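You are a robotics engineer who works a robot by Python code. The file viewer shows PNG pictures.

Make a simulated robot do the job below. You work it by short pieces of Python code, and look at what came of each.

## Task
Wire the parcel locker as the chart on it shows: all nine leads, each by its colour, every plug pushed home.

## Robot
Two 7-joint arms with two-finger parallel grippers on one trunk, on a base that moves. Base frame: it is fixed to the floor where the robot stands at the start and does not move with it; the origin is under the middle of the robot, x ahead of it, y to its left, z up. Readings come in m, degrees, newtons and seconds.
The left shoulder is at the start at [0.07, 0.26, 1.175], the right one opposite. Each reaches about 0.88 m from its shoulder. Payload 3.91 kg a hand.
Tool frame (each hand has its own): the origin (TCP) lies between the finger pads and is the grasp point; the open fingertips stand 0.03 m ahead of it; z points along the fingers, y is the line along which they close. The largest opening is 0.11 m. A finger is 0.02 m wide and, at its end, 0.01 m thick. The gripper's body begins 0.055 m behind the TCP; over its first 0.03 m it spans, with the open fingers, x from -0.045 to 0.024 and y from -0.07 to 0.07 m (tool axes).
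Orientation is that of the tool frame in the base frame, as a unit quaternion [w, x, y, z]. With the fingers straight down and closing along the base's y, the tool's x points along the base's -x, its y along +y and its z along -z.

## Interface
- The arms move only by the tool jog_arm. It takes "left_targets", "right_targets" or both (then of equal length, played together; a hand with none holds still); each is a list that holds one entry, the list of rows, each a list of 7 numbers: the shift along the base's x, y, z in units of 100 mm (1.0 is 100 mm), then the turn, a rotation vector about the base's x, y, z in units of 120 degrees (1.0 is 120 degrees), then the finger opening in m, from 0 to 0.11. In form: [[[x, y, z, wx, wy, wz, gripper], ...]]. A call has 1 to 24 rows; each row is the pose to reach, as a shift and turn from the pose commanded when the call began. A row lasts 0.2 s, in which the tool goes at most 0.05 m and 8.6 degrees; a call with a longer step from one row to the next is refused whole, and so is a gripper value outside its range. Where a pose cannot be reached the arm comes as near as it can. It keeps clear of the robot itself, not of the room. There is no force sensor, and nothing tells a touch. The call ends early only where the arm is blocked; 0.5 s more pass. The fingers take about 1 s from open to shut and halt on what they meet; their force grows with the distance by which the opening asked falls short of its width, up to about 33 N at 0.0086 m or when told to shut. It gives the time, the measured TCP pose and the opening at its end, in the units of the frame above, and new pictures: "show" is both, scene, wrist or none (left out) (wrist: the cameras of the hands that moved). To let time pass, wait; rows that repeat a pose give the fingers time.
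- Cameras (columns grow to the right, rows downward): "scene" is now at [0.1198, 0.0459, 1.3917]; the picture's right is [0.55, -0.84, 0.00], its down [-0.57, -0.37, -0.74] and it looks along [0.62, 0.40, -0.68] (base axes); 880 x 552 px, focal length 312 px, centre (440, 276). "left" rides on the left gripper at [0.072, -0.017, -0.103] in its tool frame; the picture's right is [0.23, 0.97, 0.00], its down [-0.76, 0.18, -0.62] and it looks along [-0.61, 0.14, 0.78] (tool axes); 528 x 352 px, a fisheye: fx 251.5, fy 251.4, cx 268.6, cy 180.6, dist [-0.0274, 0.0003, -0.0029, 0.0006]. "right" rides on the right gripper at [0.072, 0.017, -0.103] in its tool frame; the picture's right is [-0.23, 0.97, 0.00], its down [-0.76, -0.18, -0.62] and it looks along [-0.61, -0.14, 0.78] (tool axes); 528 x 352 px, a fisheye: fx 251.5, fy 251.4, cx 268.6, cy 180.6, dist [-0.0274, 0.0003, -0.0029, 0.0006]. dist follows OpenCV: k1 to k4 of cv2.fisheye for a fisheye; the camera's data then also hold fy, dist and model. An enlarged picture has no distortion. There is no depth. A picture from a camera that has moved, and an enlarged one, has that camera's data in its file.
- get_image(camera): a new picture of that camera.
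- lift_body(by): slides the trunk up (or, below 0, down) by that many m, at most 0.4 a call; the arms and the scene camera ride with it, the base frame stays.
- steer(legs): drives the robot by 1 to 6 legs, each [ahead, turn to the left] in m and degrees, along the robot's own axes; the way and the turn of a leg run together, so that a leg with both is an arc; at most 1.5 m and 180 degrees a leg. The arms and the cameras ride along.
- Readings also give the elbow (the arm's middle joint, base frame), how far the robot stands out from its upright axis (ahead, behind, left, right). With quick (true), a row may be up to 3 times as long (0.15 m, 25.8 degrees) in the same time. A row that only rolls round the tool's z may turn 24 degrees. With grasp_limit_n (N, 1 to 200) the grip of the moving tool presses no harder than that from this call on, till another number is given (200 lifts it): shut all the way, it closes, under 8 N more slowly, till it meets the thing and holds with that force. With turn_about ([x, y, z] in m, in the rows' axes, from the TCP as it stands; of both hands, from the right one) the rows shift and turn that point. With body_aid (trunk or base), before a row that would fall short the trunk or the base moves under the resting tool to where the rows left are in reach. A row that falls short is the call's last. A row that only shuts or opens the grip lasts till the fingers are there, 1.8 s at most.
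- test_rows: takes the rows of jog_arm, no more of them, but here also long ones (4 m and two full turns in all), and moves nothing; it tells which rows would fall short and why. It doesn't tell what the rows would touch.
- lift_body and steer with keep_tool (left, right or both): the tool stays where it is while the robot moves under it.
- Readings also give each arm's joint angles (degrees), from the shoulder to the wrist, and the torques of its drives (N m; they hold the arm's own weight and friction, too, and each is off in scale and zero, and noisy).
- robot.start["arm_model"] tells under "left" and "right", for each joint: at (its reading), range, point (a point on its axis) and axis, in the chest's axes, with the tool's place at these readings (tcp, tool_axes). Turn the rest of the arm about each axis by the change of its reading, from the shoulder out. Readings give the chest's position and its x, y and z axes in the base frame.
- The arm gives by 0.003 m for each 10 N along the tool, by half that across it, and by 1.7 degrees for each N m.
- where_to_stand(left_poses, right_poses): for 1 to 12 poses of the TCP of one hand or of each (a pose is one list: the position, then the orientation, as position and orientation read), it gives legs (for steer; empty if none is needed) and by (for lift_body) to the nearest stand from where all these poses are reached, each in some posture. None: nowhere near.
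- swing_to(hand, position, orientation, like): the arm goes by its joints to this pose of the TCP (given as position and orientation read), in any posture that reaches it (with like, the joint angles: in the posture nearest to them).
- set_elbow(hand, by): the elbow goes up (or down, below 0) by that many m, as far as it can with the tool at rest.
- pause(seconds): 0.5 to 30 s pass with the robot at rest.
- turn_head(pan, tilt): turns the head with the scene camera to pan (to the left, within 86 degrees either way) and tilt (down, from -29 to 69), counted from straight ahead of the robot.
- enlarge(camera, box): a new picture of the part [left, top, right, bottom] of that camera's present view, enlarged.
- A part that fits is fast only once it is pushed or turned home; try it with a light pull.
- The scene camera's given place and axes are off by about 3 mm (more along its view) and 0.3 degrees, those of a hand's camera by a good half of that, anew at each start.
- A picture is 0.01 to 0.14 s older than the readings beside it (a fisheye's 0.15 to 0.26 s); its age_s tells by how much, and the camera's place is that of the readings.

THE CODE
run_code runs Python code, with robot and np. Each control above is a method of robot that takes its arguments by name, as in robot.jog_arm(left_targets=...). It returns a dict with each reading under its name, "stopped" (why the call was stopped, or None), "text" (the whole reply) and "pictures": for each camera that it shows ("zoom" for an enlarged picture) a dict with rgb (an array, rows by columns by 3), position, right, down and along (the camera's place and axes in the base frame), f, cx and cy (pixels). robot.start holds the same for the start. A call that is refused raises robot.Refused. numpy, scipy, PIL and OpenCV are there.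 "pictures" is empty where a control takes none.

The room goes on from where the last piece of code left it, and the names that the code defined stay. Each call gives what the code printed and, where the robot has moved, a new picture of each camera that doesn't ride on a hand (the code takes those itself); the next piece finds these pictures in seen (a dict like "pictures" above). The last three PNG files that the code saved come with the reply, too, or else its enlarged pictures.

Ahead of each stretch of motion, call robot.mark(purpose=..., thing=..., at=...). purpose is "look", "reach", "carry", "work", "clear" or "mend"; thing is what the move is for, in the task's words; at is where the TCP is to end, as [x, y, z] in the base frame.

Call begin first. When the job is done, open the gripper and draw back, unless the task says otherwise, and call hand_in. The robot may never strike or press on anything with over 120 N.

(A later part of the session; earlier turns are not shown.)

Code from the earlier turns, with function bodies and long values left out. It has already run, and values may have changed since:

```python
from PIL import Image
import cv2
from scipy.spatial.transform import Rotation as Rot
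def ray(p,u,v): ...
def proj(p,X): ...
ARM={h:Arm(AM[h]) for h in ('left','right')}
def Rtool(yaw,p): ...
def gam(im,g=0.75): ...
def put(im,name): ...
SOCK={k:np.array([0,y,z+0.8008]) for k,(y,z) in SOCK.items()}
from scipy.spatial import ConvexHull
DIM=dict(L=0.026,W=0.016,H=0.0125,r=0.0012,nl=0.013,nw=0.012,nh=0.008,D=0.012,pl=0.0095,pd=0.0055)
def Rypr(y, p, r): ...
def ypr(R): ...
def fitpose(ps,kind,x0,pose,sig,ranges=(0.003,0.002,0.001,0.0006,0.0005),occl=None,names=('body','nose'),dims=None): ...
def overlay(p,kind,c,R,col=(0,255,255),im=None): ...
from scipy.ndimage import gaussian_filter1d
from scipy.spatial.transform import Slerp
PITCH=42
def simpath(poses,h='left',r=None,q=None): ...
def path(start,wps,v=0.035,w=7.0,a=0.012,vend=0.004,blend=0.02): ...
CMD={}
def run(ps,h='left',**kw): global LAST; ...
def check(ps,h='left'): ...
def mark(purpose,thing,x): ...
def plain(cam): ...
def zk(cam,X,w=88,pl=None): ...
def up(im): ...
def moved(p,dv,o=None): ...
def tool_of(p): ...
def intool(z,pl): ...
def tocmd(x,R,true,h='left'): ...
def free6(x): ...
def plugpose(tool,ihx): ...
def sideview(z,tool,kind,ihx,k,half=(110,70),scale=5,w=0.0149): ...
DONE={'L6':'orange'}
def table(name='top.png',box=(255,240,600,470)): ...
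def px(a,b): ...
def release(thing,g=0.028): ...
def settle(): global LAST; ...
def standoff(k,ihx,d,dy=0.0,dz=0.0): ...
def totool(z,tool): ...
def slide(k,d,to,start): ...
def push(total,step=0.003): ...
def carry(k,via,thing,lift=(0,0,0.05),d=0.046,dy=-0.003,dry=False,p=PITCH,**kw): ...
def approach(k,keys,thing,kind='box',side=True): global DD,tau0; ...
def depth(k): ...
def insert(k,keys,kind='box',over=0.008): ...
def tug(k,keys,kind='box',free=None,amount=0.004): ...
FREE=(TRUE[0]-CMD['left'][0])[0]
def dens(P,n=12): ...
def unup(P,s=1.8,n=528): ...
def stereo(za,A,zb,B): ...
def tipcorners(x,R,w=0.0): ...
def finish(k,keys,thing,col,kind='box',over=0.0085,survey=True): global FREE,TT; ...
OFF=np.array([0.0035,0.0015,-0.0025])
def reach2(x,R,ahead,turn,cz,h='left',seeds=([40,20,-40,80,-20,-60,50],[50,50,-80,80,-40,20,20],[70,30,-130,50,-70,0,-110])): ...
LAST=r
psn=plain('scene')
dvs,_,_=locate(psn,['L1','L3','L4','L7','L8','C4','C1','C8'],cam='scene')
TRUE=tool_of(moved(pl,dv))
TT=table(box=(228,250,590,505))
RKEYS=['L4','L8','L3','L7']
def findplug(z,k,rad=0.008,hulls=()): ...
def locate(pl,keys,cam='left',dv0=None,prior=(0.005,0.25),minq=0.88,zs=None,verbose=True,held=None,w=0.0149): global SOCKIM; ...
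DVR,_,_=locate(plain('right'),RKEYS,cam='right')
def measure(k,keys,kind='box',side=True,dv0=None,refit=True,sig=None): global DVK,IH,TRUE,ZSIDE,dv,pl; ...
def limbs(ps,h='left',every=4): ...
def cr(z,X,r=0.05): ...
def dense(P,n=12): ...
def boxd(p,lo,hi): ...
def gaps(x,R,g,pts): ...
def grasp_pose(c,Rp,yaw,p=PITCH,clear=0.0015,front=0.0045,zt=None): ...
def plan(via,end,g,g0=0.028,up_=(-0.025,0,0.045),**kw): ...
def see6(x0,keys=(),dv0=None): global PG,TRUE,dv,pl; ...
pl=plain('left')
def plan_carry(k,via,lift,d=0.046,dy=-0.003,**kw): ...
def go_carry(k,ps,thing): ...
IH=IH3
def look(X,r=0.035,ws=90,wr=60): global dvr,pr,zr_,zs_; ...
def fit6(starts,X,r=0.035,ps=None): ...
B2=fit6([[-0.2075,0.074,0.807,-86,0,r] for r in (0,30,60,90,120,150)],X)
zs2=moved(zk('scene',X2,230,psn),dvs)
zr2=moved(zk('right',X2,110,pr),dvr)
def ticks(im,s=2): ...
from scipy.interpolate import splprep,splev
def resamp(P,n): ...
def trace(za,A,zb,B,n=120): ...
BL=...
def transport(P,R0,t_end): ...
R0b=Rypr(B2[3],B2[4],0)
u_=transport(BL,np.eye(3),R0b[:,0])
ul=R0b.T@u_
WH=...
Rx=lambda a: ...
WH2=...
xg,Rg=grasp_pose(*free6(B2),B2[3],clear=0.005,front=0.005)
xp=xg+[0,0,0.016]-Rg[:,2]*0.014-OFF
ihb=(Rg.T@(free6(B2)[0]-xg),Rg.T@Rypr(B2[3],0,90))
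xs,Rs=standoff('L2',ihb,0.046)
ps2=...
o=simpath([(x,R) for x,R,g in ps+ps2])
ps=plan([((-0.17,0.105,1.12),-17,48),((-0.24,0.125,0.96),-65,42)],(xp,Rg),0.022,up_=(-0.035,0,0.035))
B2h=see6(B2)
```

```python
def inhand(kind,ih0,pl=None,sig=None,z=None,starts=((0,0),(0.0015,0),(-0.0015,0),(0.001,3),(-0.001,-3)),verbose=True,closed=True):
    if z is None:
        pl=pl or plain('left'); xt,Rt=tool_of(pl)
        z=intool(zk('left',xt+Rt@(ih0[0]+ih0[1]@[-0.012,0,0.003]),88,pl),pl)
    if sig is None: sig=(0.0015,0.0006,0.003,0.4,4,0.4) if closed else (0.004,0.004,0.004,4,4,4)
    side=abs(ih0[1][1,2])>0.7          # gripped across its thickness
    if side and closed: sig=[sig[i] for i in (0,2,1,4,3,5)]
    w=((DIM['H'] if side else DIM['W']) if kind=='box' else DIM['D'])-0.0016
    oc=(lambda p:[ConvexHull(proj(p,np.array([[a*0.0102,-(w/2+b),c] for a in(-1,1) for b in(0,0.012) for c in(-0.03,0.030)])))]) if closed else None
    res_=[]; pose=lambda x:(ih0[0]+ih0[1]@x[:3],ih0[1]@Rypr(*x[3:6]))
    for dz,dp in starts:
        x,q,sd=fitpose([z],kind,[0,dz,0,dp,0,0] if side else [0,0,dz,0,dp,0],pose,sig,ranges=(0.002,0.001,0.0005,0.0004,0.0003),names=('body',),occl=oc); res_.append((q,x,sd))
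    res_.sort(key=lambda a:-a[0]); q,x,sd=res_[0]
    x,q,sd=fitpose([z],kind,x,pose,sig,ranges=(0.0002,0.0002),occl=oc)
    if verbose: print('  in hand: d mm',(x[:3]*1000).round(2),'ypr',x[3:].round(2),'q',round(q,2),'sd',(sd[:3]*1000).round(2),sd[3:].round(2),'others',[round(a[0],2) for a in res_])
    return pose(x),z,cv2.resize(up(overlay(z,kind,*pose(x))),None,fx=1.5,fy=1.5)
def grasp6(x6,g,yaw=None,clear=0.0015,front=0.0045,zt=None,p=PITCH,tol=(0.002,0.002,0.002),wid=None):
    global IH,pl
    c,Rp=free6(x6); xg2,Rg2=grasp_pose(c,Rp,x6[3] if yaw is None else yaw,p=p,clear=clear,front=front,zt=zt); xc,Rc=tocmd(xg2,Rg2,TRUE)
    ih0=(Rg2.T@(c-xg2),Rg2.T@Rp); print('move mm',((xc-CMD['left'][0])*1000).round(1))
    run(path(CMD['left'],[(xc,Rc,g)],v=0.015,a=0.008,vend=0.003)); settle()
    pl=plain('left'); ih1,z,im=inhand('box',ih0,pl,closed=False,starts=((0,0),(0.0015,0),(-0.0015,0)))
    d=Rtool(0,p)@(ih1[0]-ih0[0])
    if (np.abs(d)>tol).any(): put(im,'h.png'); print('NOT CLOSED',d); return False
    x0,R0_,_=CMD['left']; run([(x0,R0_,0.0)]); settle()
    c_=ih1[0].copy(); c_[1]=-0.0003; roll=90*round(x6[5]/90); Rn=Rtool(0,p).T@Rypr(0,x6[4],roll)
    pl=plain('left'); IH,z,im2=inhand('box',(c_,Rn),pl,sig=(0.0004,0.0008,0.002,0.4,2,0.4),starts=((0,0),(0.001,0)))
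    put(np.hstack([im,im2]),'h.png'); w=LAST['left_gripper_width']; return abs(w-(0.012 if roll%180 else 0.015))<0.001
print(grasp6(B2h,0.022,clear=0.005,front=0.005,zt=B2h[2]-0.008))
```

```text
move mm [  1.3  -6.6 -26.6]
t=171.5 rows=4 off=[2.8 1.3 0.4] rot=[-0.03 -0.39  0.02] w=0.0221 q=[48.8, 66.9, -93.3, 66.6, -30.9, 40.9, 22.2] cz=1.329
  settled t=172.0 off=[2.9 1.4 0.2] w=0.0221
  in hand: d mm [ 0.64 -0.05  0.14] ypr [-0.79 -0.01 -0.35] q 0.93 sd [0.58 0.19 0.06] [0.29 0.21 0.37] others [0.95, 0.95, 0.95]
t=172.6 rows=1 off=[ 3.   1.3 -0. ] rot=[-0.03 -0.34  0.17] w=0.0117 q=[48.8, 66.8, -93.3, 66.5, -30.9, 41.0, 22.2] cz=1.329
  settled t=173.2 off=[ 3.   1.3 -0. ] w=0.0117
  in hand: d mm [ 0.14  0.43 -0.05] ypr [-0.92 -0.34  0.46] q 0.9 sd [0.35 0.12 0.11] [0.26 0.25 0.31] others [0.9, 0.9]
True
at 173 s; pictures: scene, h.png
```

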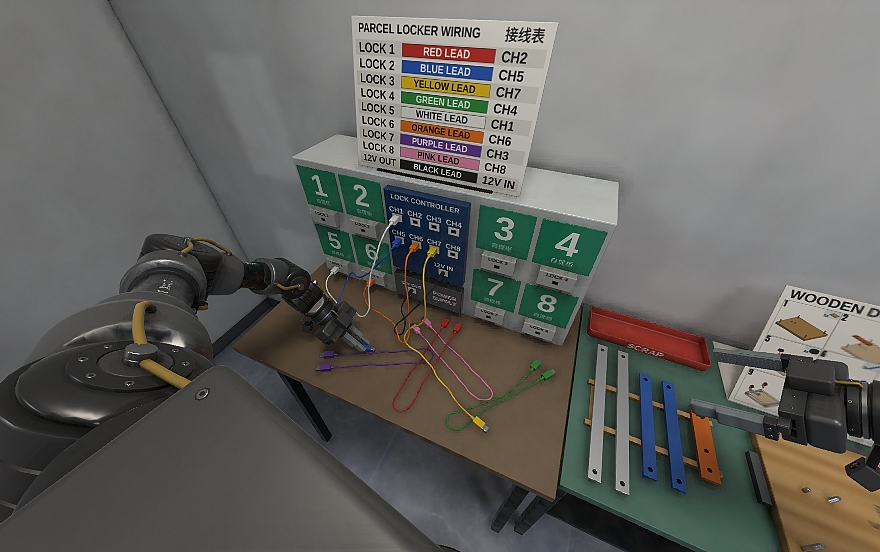

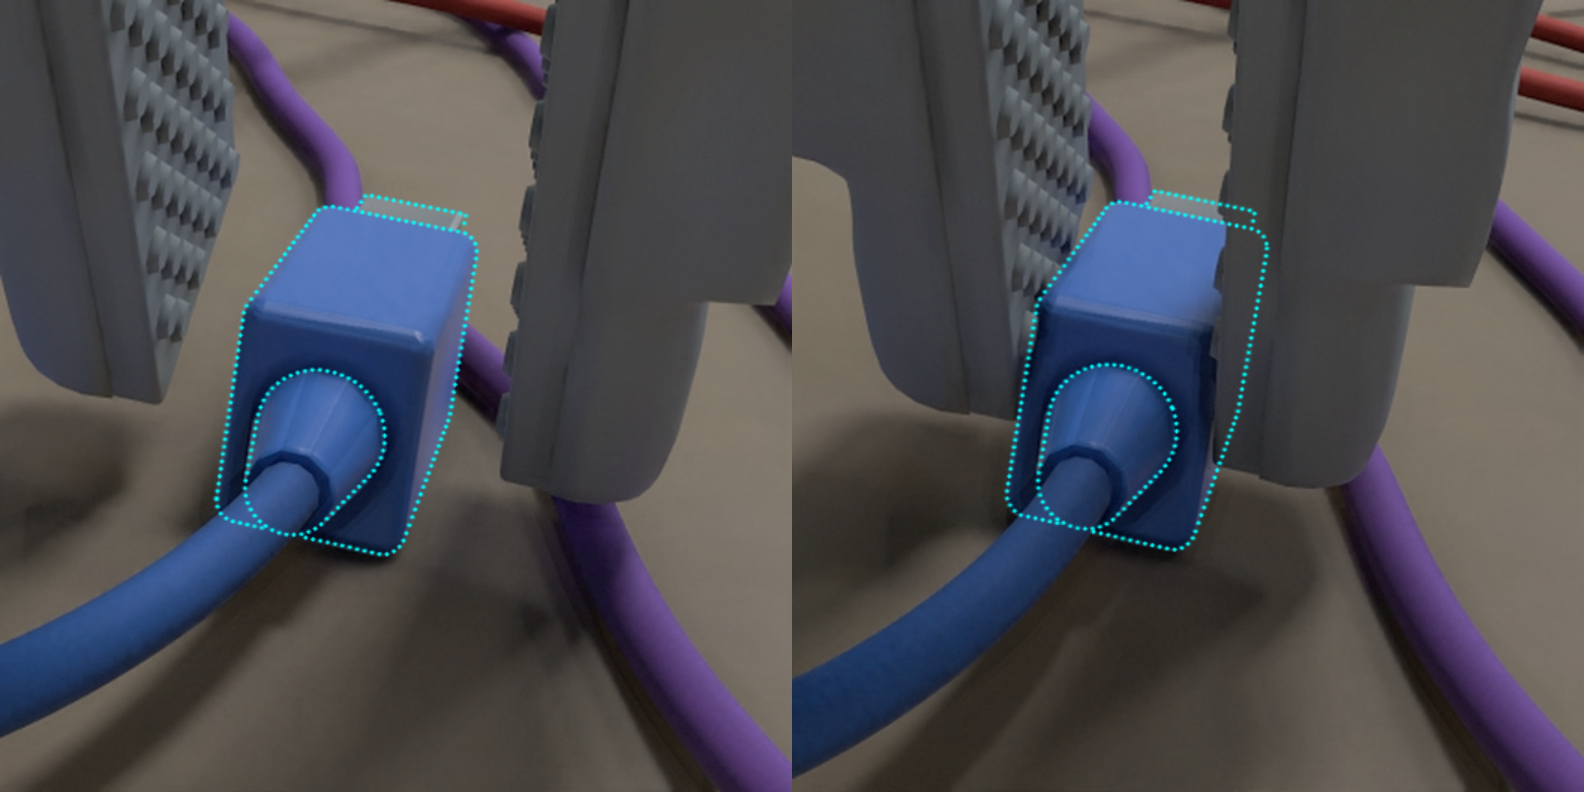

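```python
xs,Rs=standoff('L2',IH,0.046,0,0.002); x0,R0_,_=CMD['left']; SL=Slerp([0,1],Rot.from_matrix([R0_,Rs]))
ps=path(CMD['left'],[(x0+[-0.012,0.012,0.045],R0_,0.0),(np.array([-0.19,0.22,1.0]),SL(0.6).as_matrix(),0.0),(xs,Rs,0.0)],blend=0.03,v=0.04,w=8.0); check(ps); mx=limbs(ps)
print([min(gaps(x+OFF,R,0.012,WH2).values()) for x,R,g in ps])
if mx<-0.1:
    go_carry('L2',ps,'blue lead'); pl=plain('left'); print({k:proj(pl,SOCK[k]).round().tolist() for k in SOCK})
```

```text
rows 20 max err 0.0 min margin 27 end q [ 22.  64. -23.  45. -32.  68. 128.]
every row is in reach
shoulder [-0.6  -0.07  1.33] elbow end [-0.45  0.24  1.17] max x -0.42 wrist end [-0.21  0.36  1.04] max x -0.21
[16, 32, 42, 38, 38, 45, 54, 66, 74, 83, 93, 98, 92, 88, 86, 88, 91, 95, 97, 98]
t=177.6 rows=20 off=[ 2.3 -0.3  2.5] rot=[ 0.68  0.15 -0.09] w=0.0117 q=[51.0, 57.6, -54.9, 13.6, -64.7, 84.7, 96.1] cz=1.3267
  settled t=178.1 off=[ 2.  -0.1  2.4] w=0.0117
{'OUT': [420.0, 83.0], 'IN': [344.0, -1.0], 'C1': [212.0, 37.0], 'L1': [237.0, 322.0], 'C2': [224.0, 7.0], 'L2': [262.0, 159.0], 'C3': [235.0, -17.0], 'L3': [301.0, -54.0], 'C4': [244.0, -35.0], 'L4': [305.0, -75.0], 'C5': [279.0, 50.0], 'L5': [413.0, 319.0], 'C6': [285.0, 18.0], 'L6': [431.0, 195.0], 'C7': [290.0, -7.0], 'L7': [398.0, -16.0], 'C8': [294.0, -25.0], 'L8': [386.0, -45.0]}
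at 178 s; pictures: scene, a.png
```

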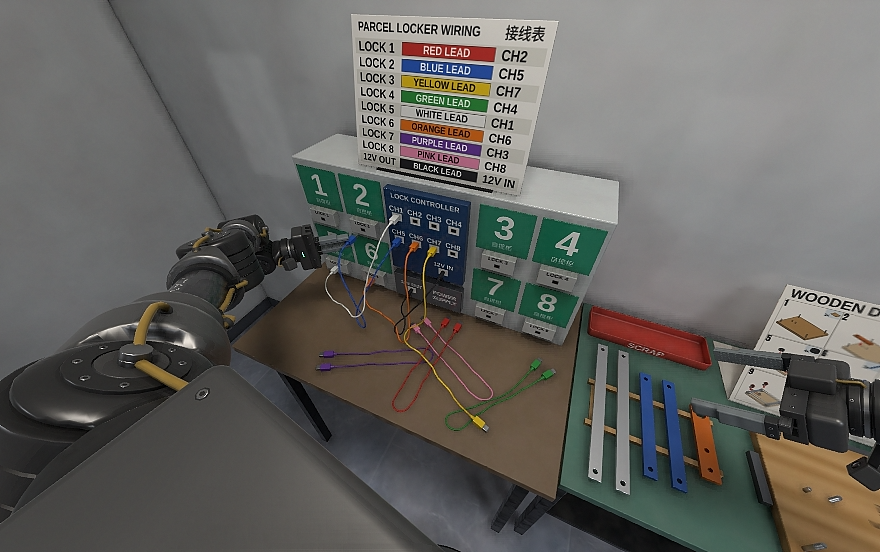

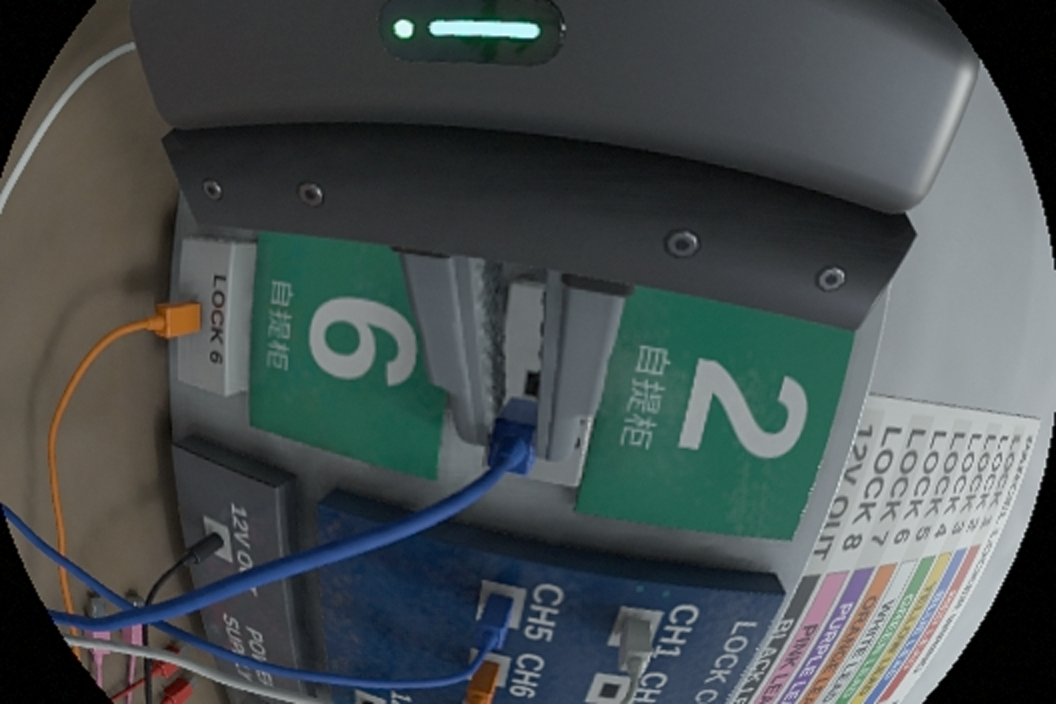

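```python
def both(kind,ih0,k,sig=None,show=True):
    """in-hand pose from the hand camera and the side camera"""
    xt,Rt=tool_of(pl); zl=intool(zk('left',xt+Rt@(ih0[0]+ih0[1]@[-0.012,0,0.003]),88,pl),pl); zs2=totool(ZSIDE,TRUE)
    w=LAST['left_gripper_width']
    def oc(p):
        if p is zl: return [ConvexHull(proj(p,np.array([[a*0.0102,-(w/2-0.0003+b),c] for a in(-1,1) for b in(0,0.012) for c in(-0.03,0.030)])))]
        return [ConvexHull(proj(p,np.array([[a*0.0105,-(w/2+b),c] for a in(-1,1) for b in(0,0.008) for c in(-0.03,0.028)])))]
    sig=sig or ((0.003,0.001,0.002,0.4,2,0.3) if kind=='box' else (0.003,0.001,0.002,2,3,0.01))
    if abs(ih0[1][1,2])>0.7: sig=[sig[i] for i in (0,2,1,4,3,5)]
    pose=lambda x:(ih0[0]+ih0[1]@x[:3],ih0[1]@Rypr(*x[3:6])); ray_=ih0[1].T@(ih0[0]-zl['position']); ray_/=np.linalg.norm(ray_); res_=[]
    for s in (-0.002,0,0.002):
        x,q,sd=fitpose([zl,zs2],kind,[*(ray_*s),0,0,0],pose,sig,ranges=(0.0004,0.0004,0.0003,0.0003),names=('body',),occl=oc); res_.append((q,x,sd))
    print('  starts',[(round(q,2),round(float(x[0]*1000),1)) for q,x,_ in res_]); q,x,sd=max(res_,key=lambda a:a[0]); ihx=pose(x)
    c,R=plugpose(TRUE,ihx); print('  both: d mm',(x[:3]*1000).round(2),x[3:].round(2),'sd',(sd[:3]*1000).round(2),'PLUG - SOCKET mm',((c-SOCK[k])*1000).round(2),'ypr',ypr(R).round(2))
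    sc=ZSIDE['f']/np.linalg.norm(c-ZSIDE['position']); hw=int(0.045*sc)
    if show: put(np.hstack([cv2.resize(i,(792,792),interpolation=cv2.INTER_CUBIC) for i in (up(overlay(zl,kind,*ihx)),sideview(ZSIDE,TRUE,kind,ihx,k,half=(hw,hw),scale=396/hw,w=w))]),'m.png')
    return ihx
IH2=measure('L2',['L2','L6','OUT','C5','C1','C2']); put(np.hstack(SOCKIM[:4]),'k.png'); IH3=both('box',IH2,'L2')
x0,R0_,_=CMD['left']; check([(x0+[d,0,0],R0_,0.0) for d in np.arange(0.005,0.061,0.005)])
print(ARM['left'].__dict__.keys()); print([ (j['at'],j['range']) for j in robot.start['arm_model']['left']['joints']] if 'joints' in robot.start['arm_model']['left'] else robot.start['arm_model']['left'])
```

```text
in hand: d mm [ 0.06 -0.16  0.03] ypr [-0.2   0.07  0.21] q 0.88 sd [0.27 0.1  0.09] [0.25 0.22 0.25] others [0.84]
  loc mm [ 0.3   0.12 -2.08] deg [-0.07 -0.1  -0.06] sd [0.73 0.51 0.43] [0.06 0.12 0.18]
  res {'L2': [0.01, 0.01, 0.99], 'L6': [-0.57, -0.59, 0.98], 'OUT': [0.41, 0.26, 0.96], 'C5': [0.1, -0.2, 0.87], 'C1': [0.38, -0.25, 0.97], 'C2': [-0.13, -0.02, 0.99]}
true-cmd [ 6.09  1.19 -1.85] [ 0.43 -0.11 -0.23]
PLUG - SOCKET mm [-43.46  -0.61   2.55] ypr [-0.44  0.18  0.64] torques [16.59, 11.25, 2.25, 0.6, 0.14, 1.13, -0.06]
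  starts [(0.87, -1.4), (0.87, -1.3), (0.88, -1.3)]
  both: d mm [-1.31  0.3   0.13] [-0.82 -0.12  0.09] sd [0.21 0.1  0.1 ] PLUG - SOCKET mm [-44.77  -0.3    2.68] ypr [-1.25  0.05  0.74]
rows 12 max err 0.0001 min margin 15 end q [ 46.  56. -53.  22. -11.  80. 146.]
every row is in reach
dict_keys(['q0', 'lim', 'p', 'a', 'tcp', 'R0'])
{'at': [-0.12, 146.68, 14.06, 107.83, -76.18, 56.69, 122.9], 'range': [[-66.0, 170.0], [-23.0, 147.0], [-147.0, 147.0], [2.0, 144.0], [-84.0, 84.0], [-115.0, 115.0], [-172.0, 172.0]], 'point': [[0.0699, 0.1876, 0.0001], [0.0699, 0.2599, 0.0001], [0.0701, 0.3223, 0.095], [0.1006, 0.4614, 0.3204], [0.3241, 0.3919, 0.316], [0.3594, 0.4462, 0.2735], [0.3594, 0.4462, 0.2185]], 'axis': [[0.0, -1.0, -0.0002], [1.0, 0.0, -0.002], [-0.0016, -0.5492, -0.8357], [0.2418, 0.8107, -0.5332], [-0.2986, -0.4607, -0.8358], [-0.8387, 0.5445, -0.0005], [-0.0005, 0.0001, 1.0]], 'slides': [False, False, False, False, False, False, False], 'tcp': [0.3595, 0.4462, 0.0835], 'tool_axes': [[-1.0, 0.0016, -0.0005], [0.0016, 1.0, -0.0001], [0.0005, -0.0001, -1.0]]}
at 178 s; pictures: scene, k.png, m.png
```

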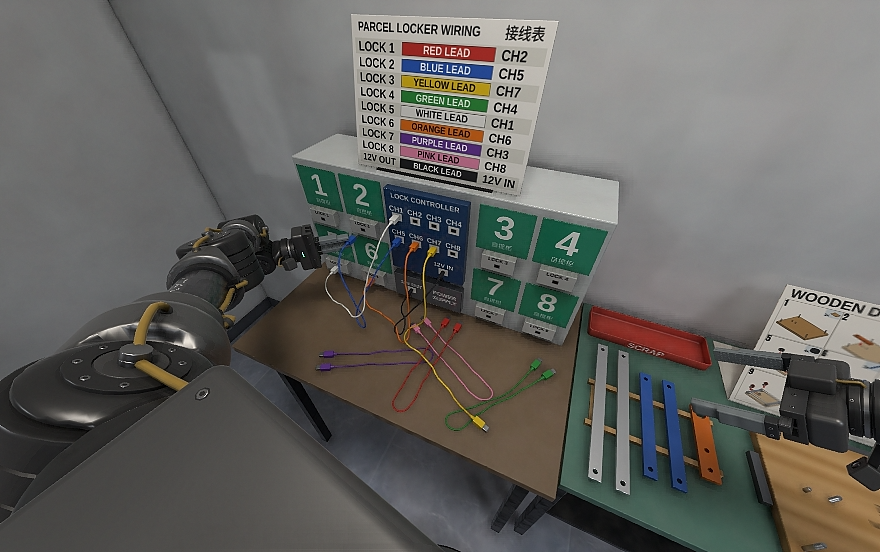

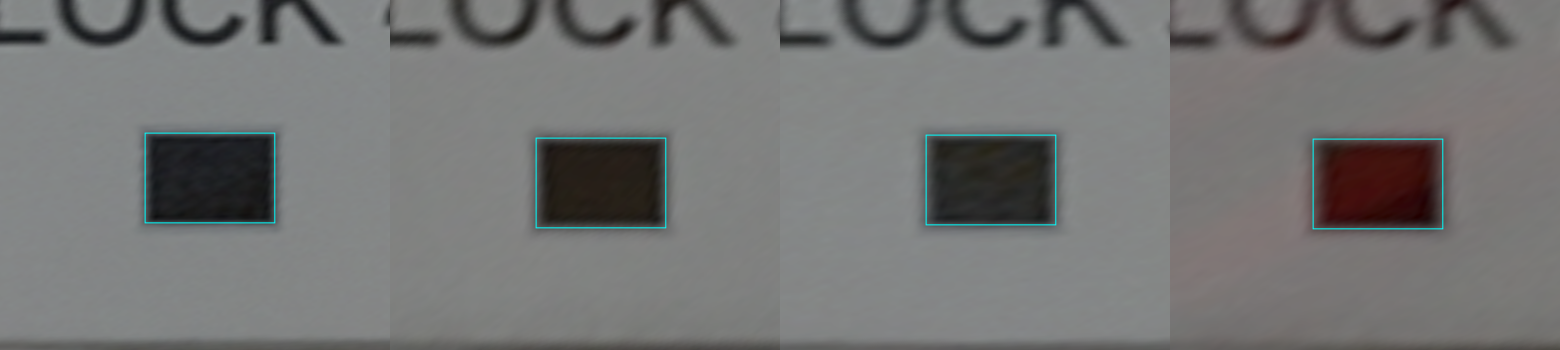

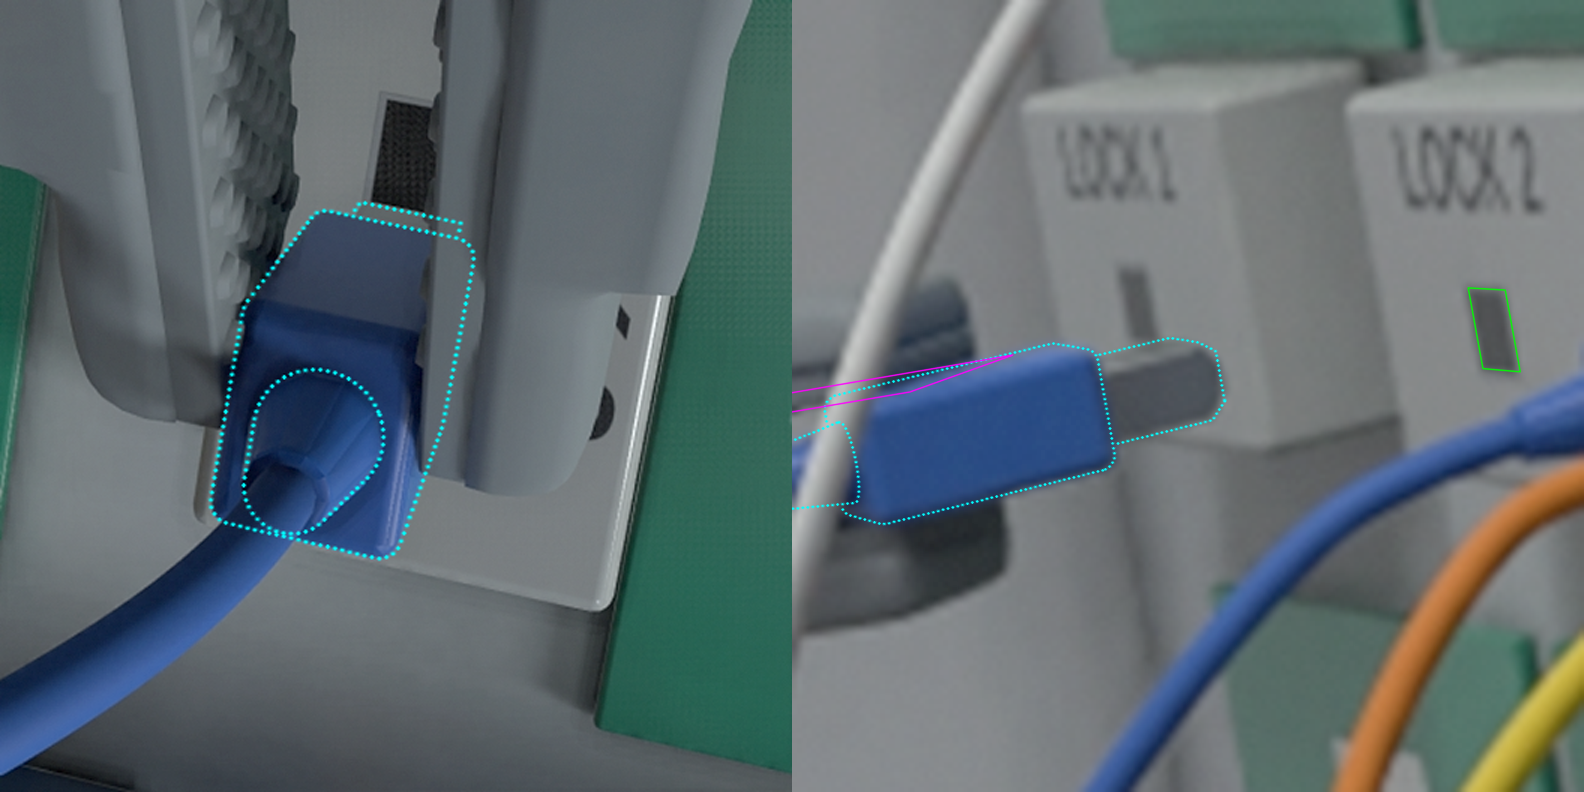

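```python
IH=IH3; KEYS=['L6','OUT','C5','C1','C2']
approach('L2',KEYS,'blue lead')
x0,R0_,_=CMD['left']; check([(x0+[d,0,0],R0_,0.0) for d in np.arange(0.003,0.028,0.003)])
```

```text
t=179.2 rows=4 off=[2.3 1.2 0. ] rot=[ 0.41  0.06 -0.18] w=0.0117 q=[50.1, 55.9, -52.1, 14.4, -49.4, 82.1, 110.9] cz=1.3277
  settled t=180.0 off=[ 2.3  1.2 -0.2] w=0.0117
  loc mm [ 2.58 -0.65 -1.99] deg [ 0.04 -0.08 -0.17] sd [0.57 0.79 0.92] [0.14 0.17 0.18]
  res {'L6': [-0.03, -0.08, 0.89], 'OUT': [0.68, 0.38, 1.0], 'C5': [-0.06, 0.25, 0.79], 'C1': [-0.07, 0.02, 0.75]}
true-cmd [ 6.08  0.45 -2.14] [ 0.53 -0.13 -0.28]
PLUG - SOCKET mm [-16.02  -0.77  -0.32] ypr [-0.05  0.03  0.1 ] torques [17.51, 11.52, 2.29, 1.41, 0.4, 1.04, -0.02]
  socket seen at [ 0.   -0.13  0.69] match 0.95
rows 9 max err 0.0001 min margin 17 end q [ 42.  57. -48.  26. -17.  76. 141.]
every row is in reach
at 180 s; pictures: scene, m.png, n.png
```

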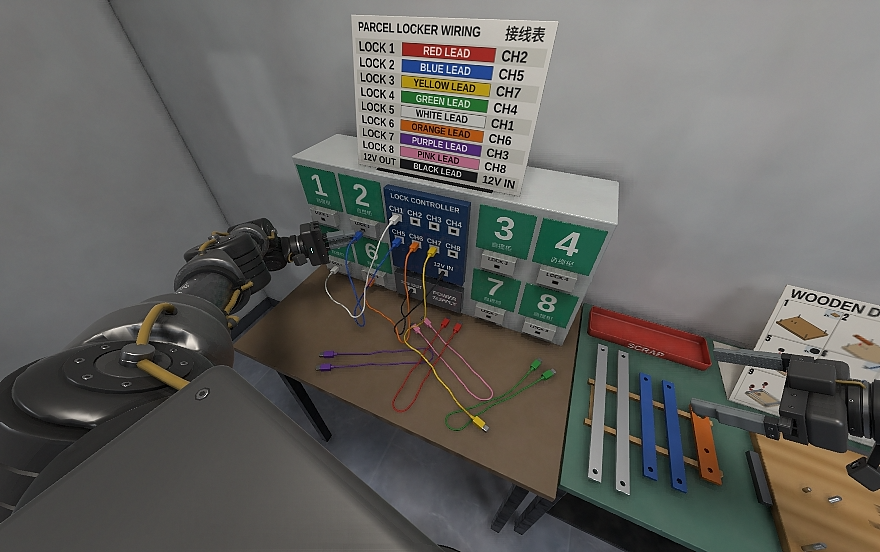

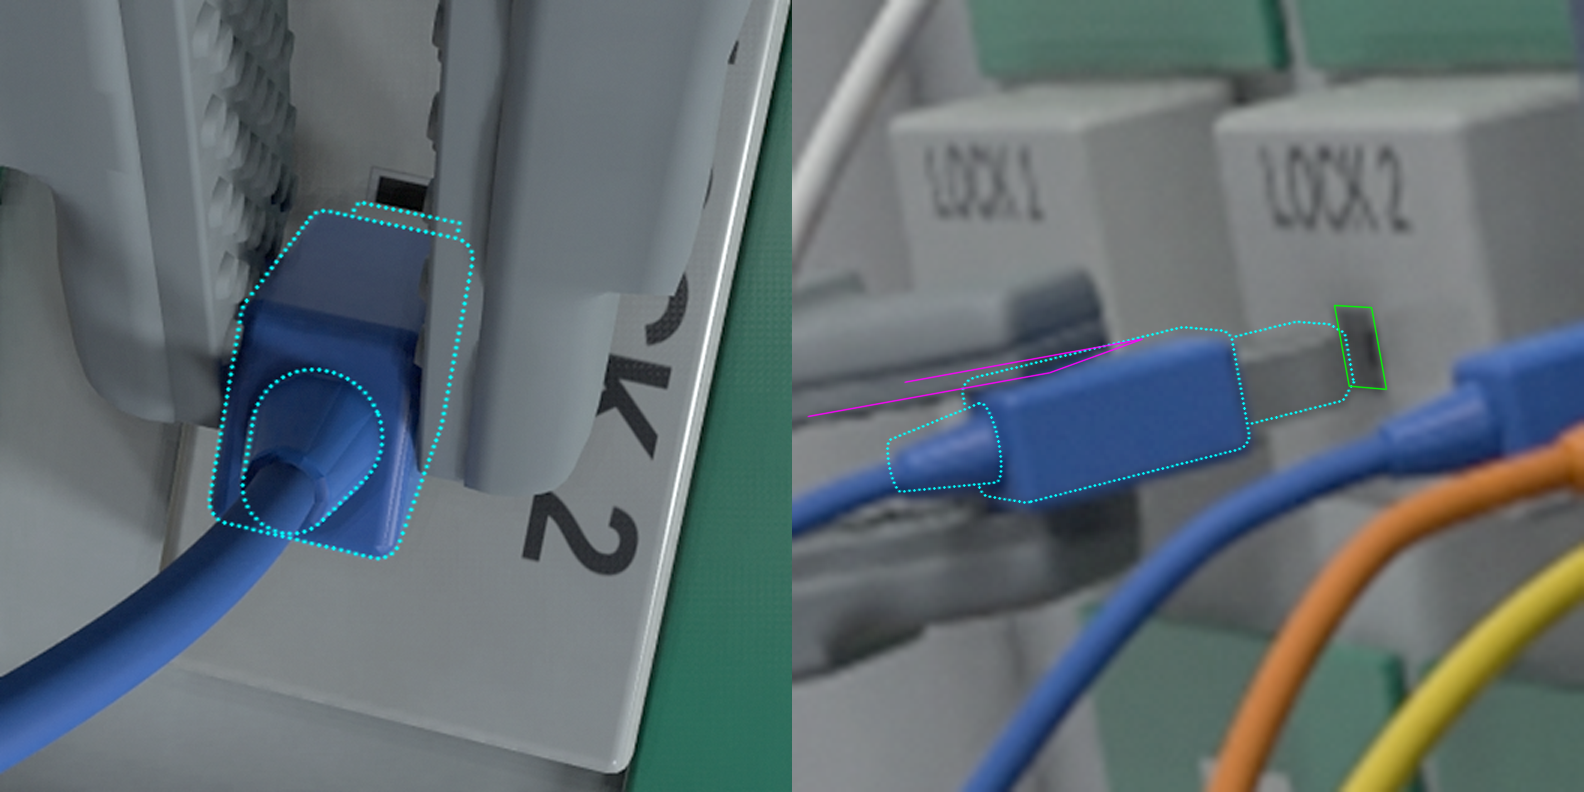

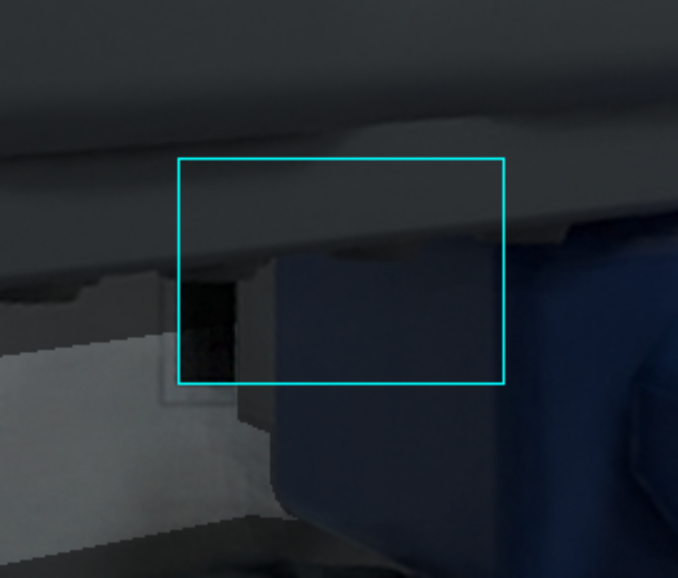

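```python
def finish2(k,keys,col,kind='box',over=0.0085,survey=True):
    global FREE,TT
    FREE=(TRUE[0]-CMD['left'][0])[0]
    insert(k,keys,kind,over); im=np.array(Image.open('m.png'))
    if depth(k)<-0.0009: print('NOT HOME'); return False
    d0=depth(k); tug(k,keys,kind,free=FREE); put(im,'m.png'); print('moved in the pull mm',round((depth(k)-d0)*1000,2))
    DONE[k]=col
    if survey: TT=table()
    return True
print(DD); print(finish2('L2',KEYS,'blue'))
```

```text
[ 0.     -0.0001  0.0007]
t=182.2 rows=9 off=[-7.   0.6 -0.2] rot=[ 0.33  0.65 -0.96] w=0.0117 q=[48.8, 55.0, -53.9, 16.4, -28.7, 82.0, 130.6] cz=1.3293
  settled t=182.7 off=[-7.   0.6 -0.2] w=0.0117
push N [18.1  1.7  3. ]
  skip C1 0.54
  loc mm [ 2.13 -0.08 -0.85] deg [ 0.05 -0.17 -0.19] sd [0.69 0.83 0.89] [0.16 0.18 0.18]
  res {'L6': [-0.05, -0.09, 0.92], 'OUT': [0.81, 0.35, 0.91], 'C5': [-0.02, 0.23, 0.76]}
true-cmd [-1.87  1.15 -1.98] [ 0.37  0.17 -1.15]
PLUG - SOCKET mm [0.17 0.08 0.75] ypr [-0.87 -0.3  -0.16] torques [25.78, 10.85, 4.91, 2.07, 1.64, -0.64, -0.09]
t=183.7 rows=3 off=[ 4.5 -1.8 -0.8] rot=[0.26 0.31 0.13] w=0.0117 q=[47.2, 56.4, -48.5, 19.1, -38.3, 78.7, 121.8] cz=1.3285
  settled t=184.2 off=[ 4.5 -1.9 -0.8] w=0.0117
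push N [-3.9 -0.8  1.6]
  loc mm [ 1.74  0.04 -1.69] deg [ 0.1  -0.12 -0.21] sd [0.69 0.83 0.89] [0.16 0.18 0.18]
  res {'L6': [-0.05, -0.09, 0.97], 'OUT': [0.82, 0.35, 0.9], 'C5': [0.0, 0.28, 0.72]}
true-cmd [ 9.32  0.23 -2.24] [ 0.31 -0.17  0.1 ]
PLUG - SOCKET mm [-0.05 -0.13  0.72] ypr [ 0.38  0.04 -0.22] torques [16.38, 12.4, 2.52, 1.91, 0.19, 1.7, -0.08]
moved in the pull mm -0.22
True
at 184 s; pictures: scene, m.png, top.png
```

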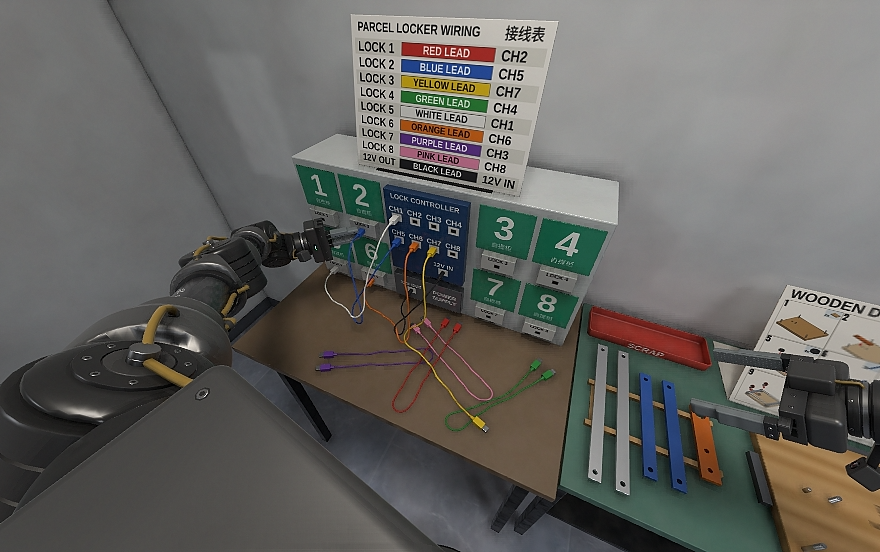

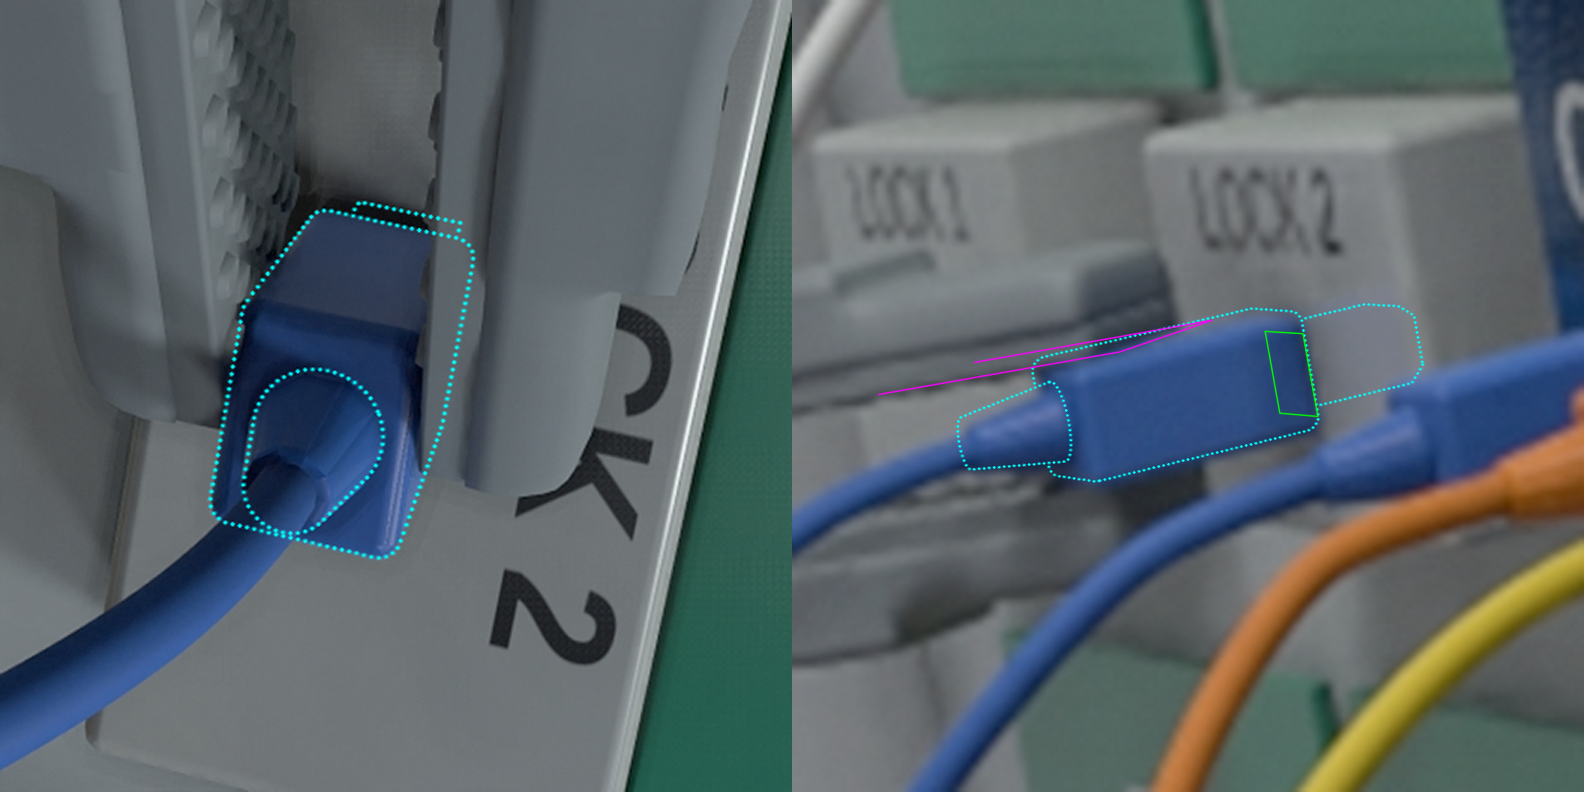

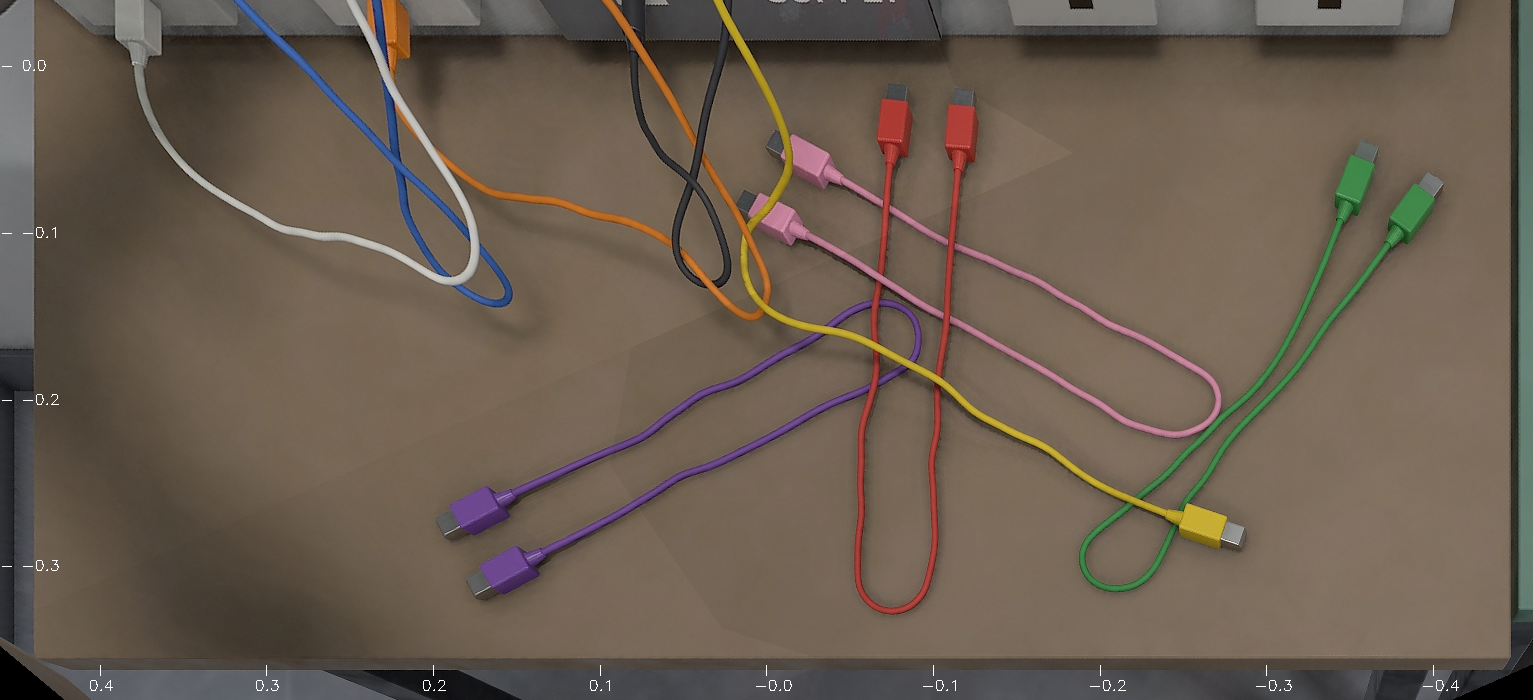

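```python
pr=plain('right'); dvr,_,_=locate(pr,RKEYS,cam='right',verbose=False,dv0=DVR)
X2=np.array([-0.11,-0.03,0.91])
zs2=moved(zk('scene',X2,250,psn),dvs); zr2=moved(zk('right',X2,130,pr),dvr)
put(ticks(gam(zs2['rgb'])),'s2.png'); put(ticks(gam(zr2['rgb'])),'r2.png')
```

```text
at 184 s; pictures: s2.png, r2.png
```

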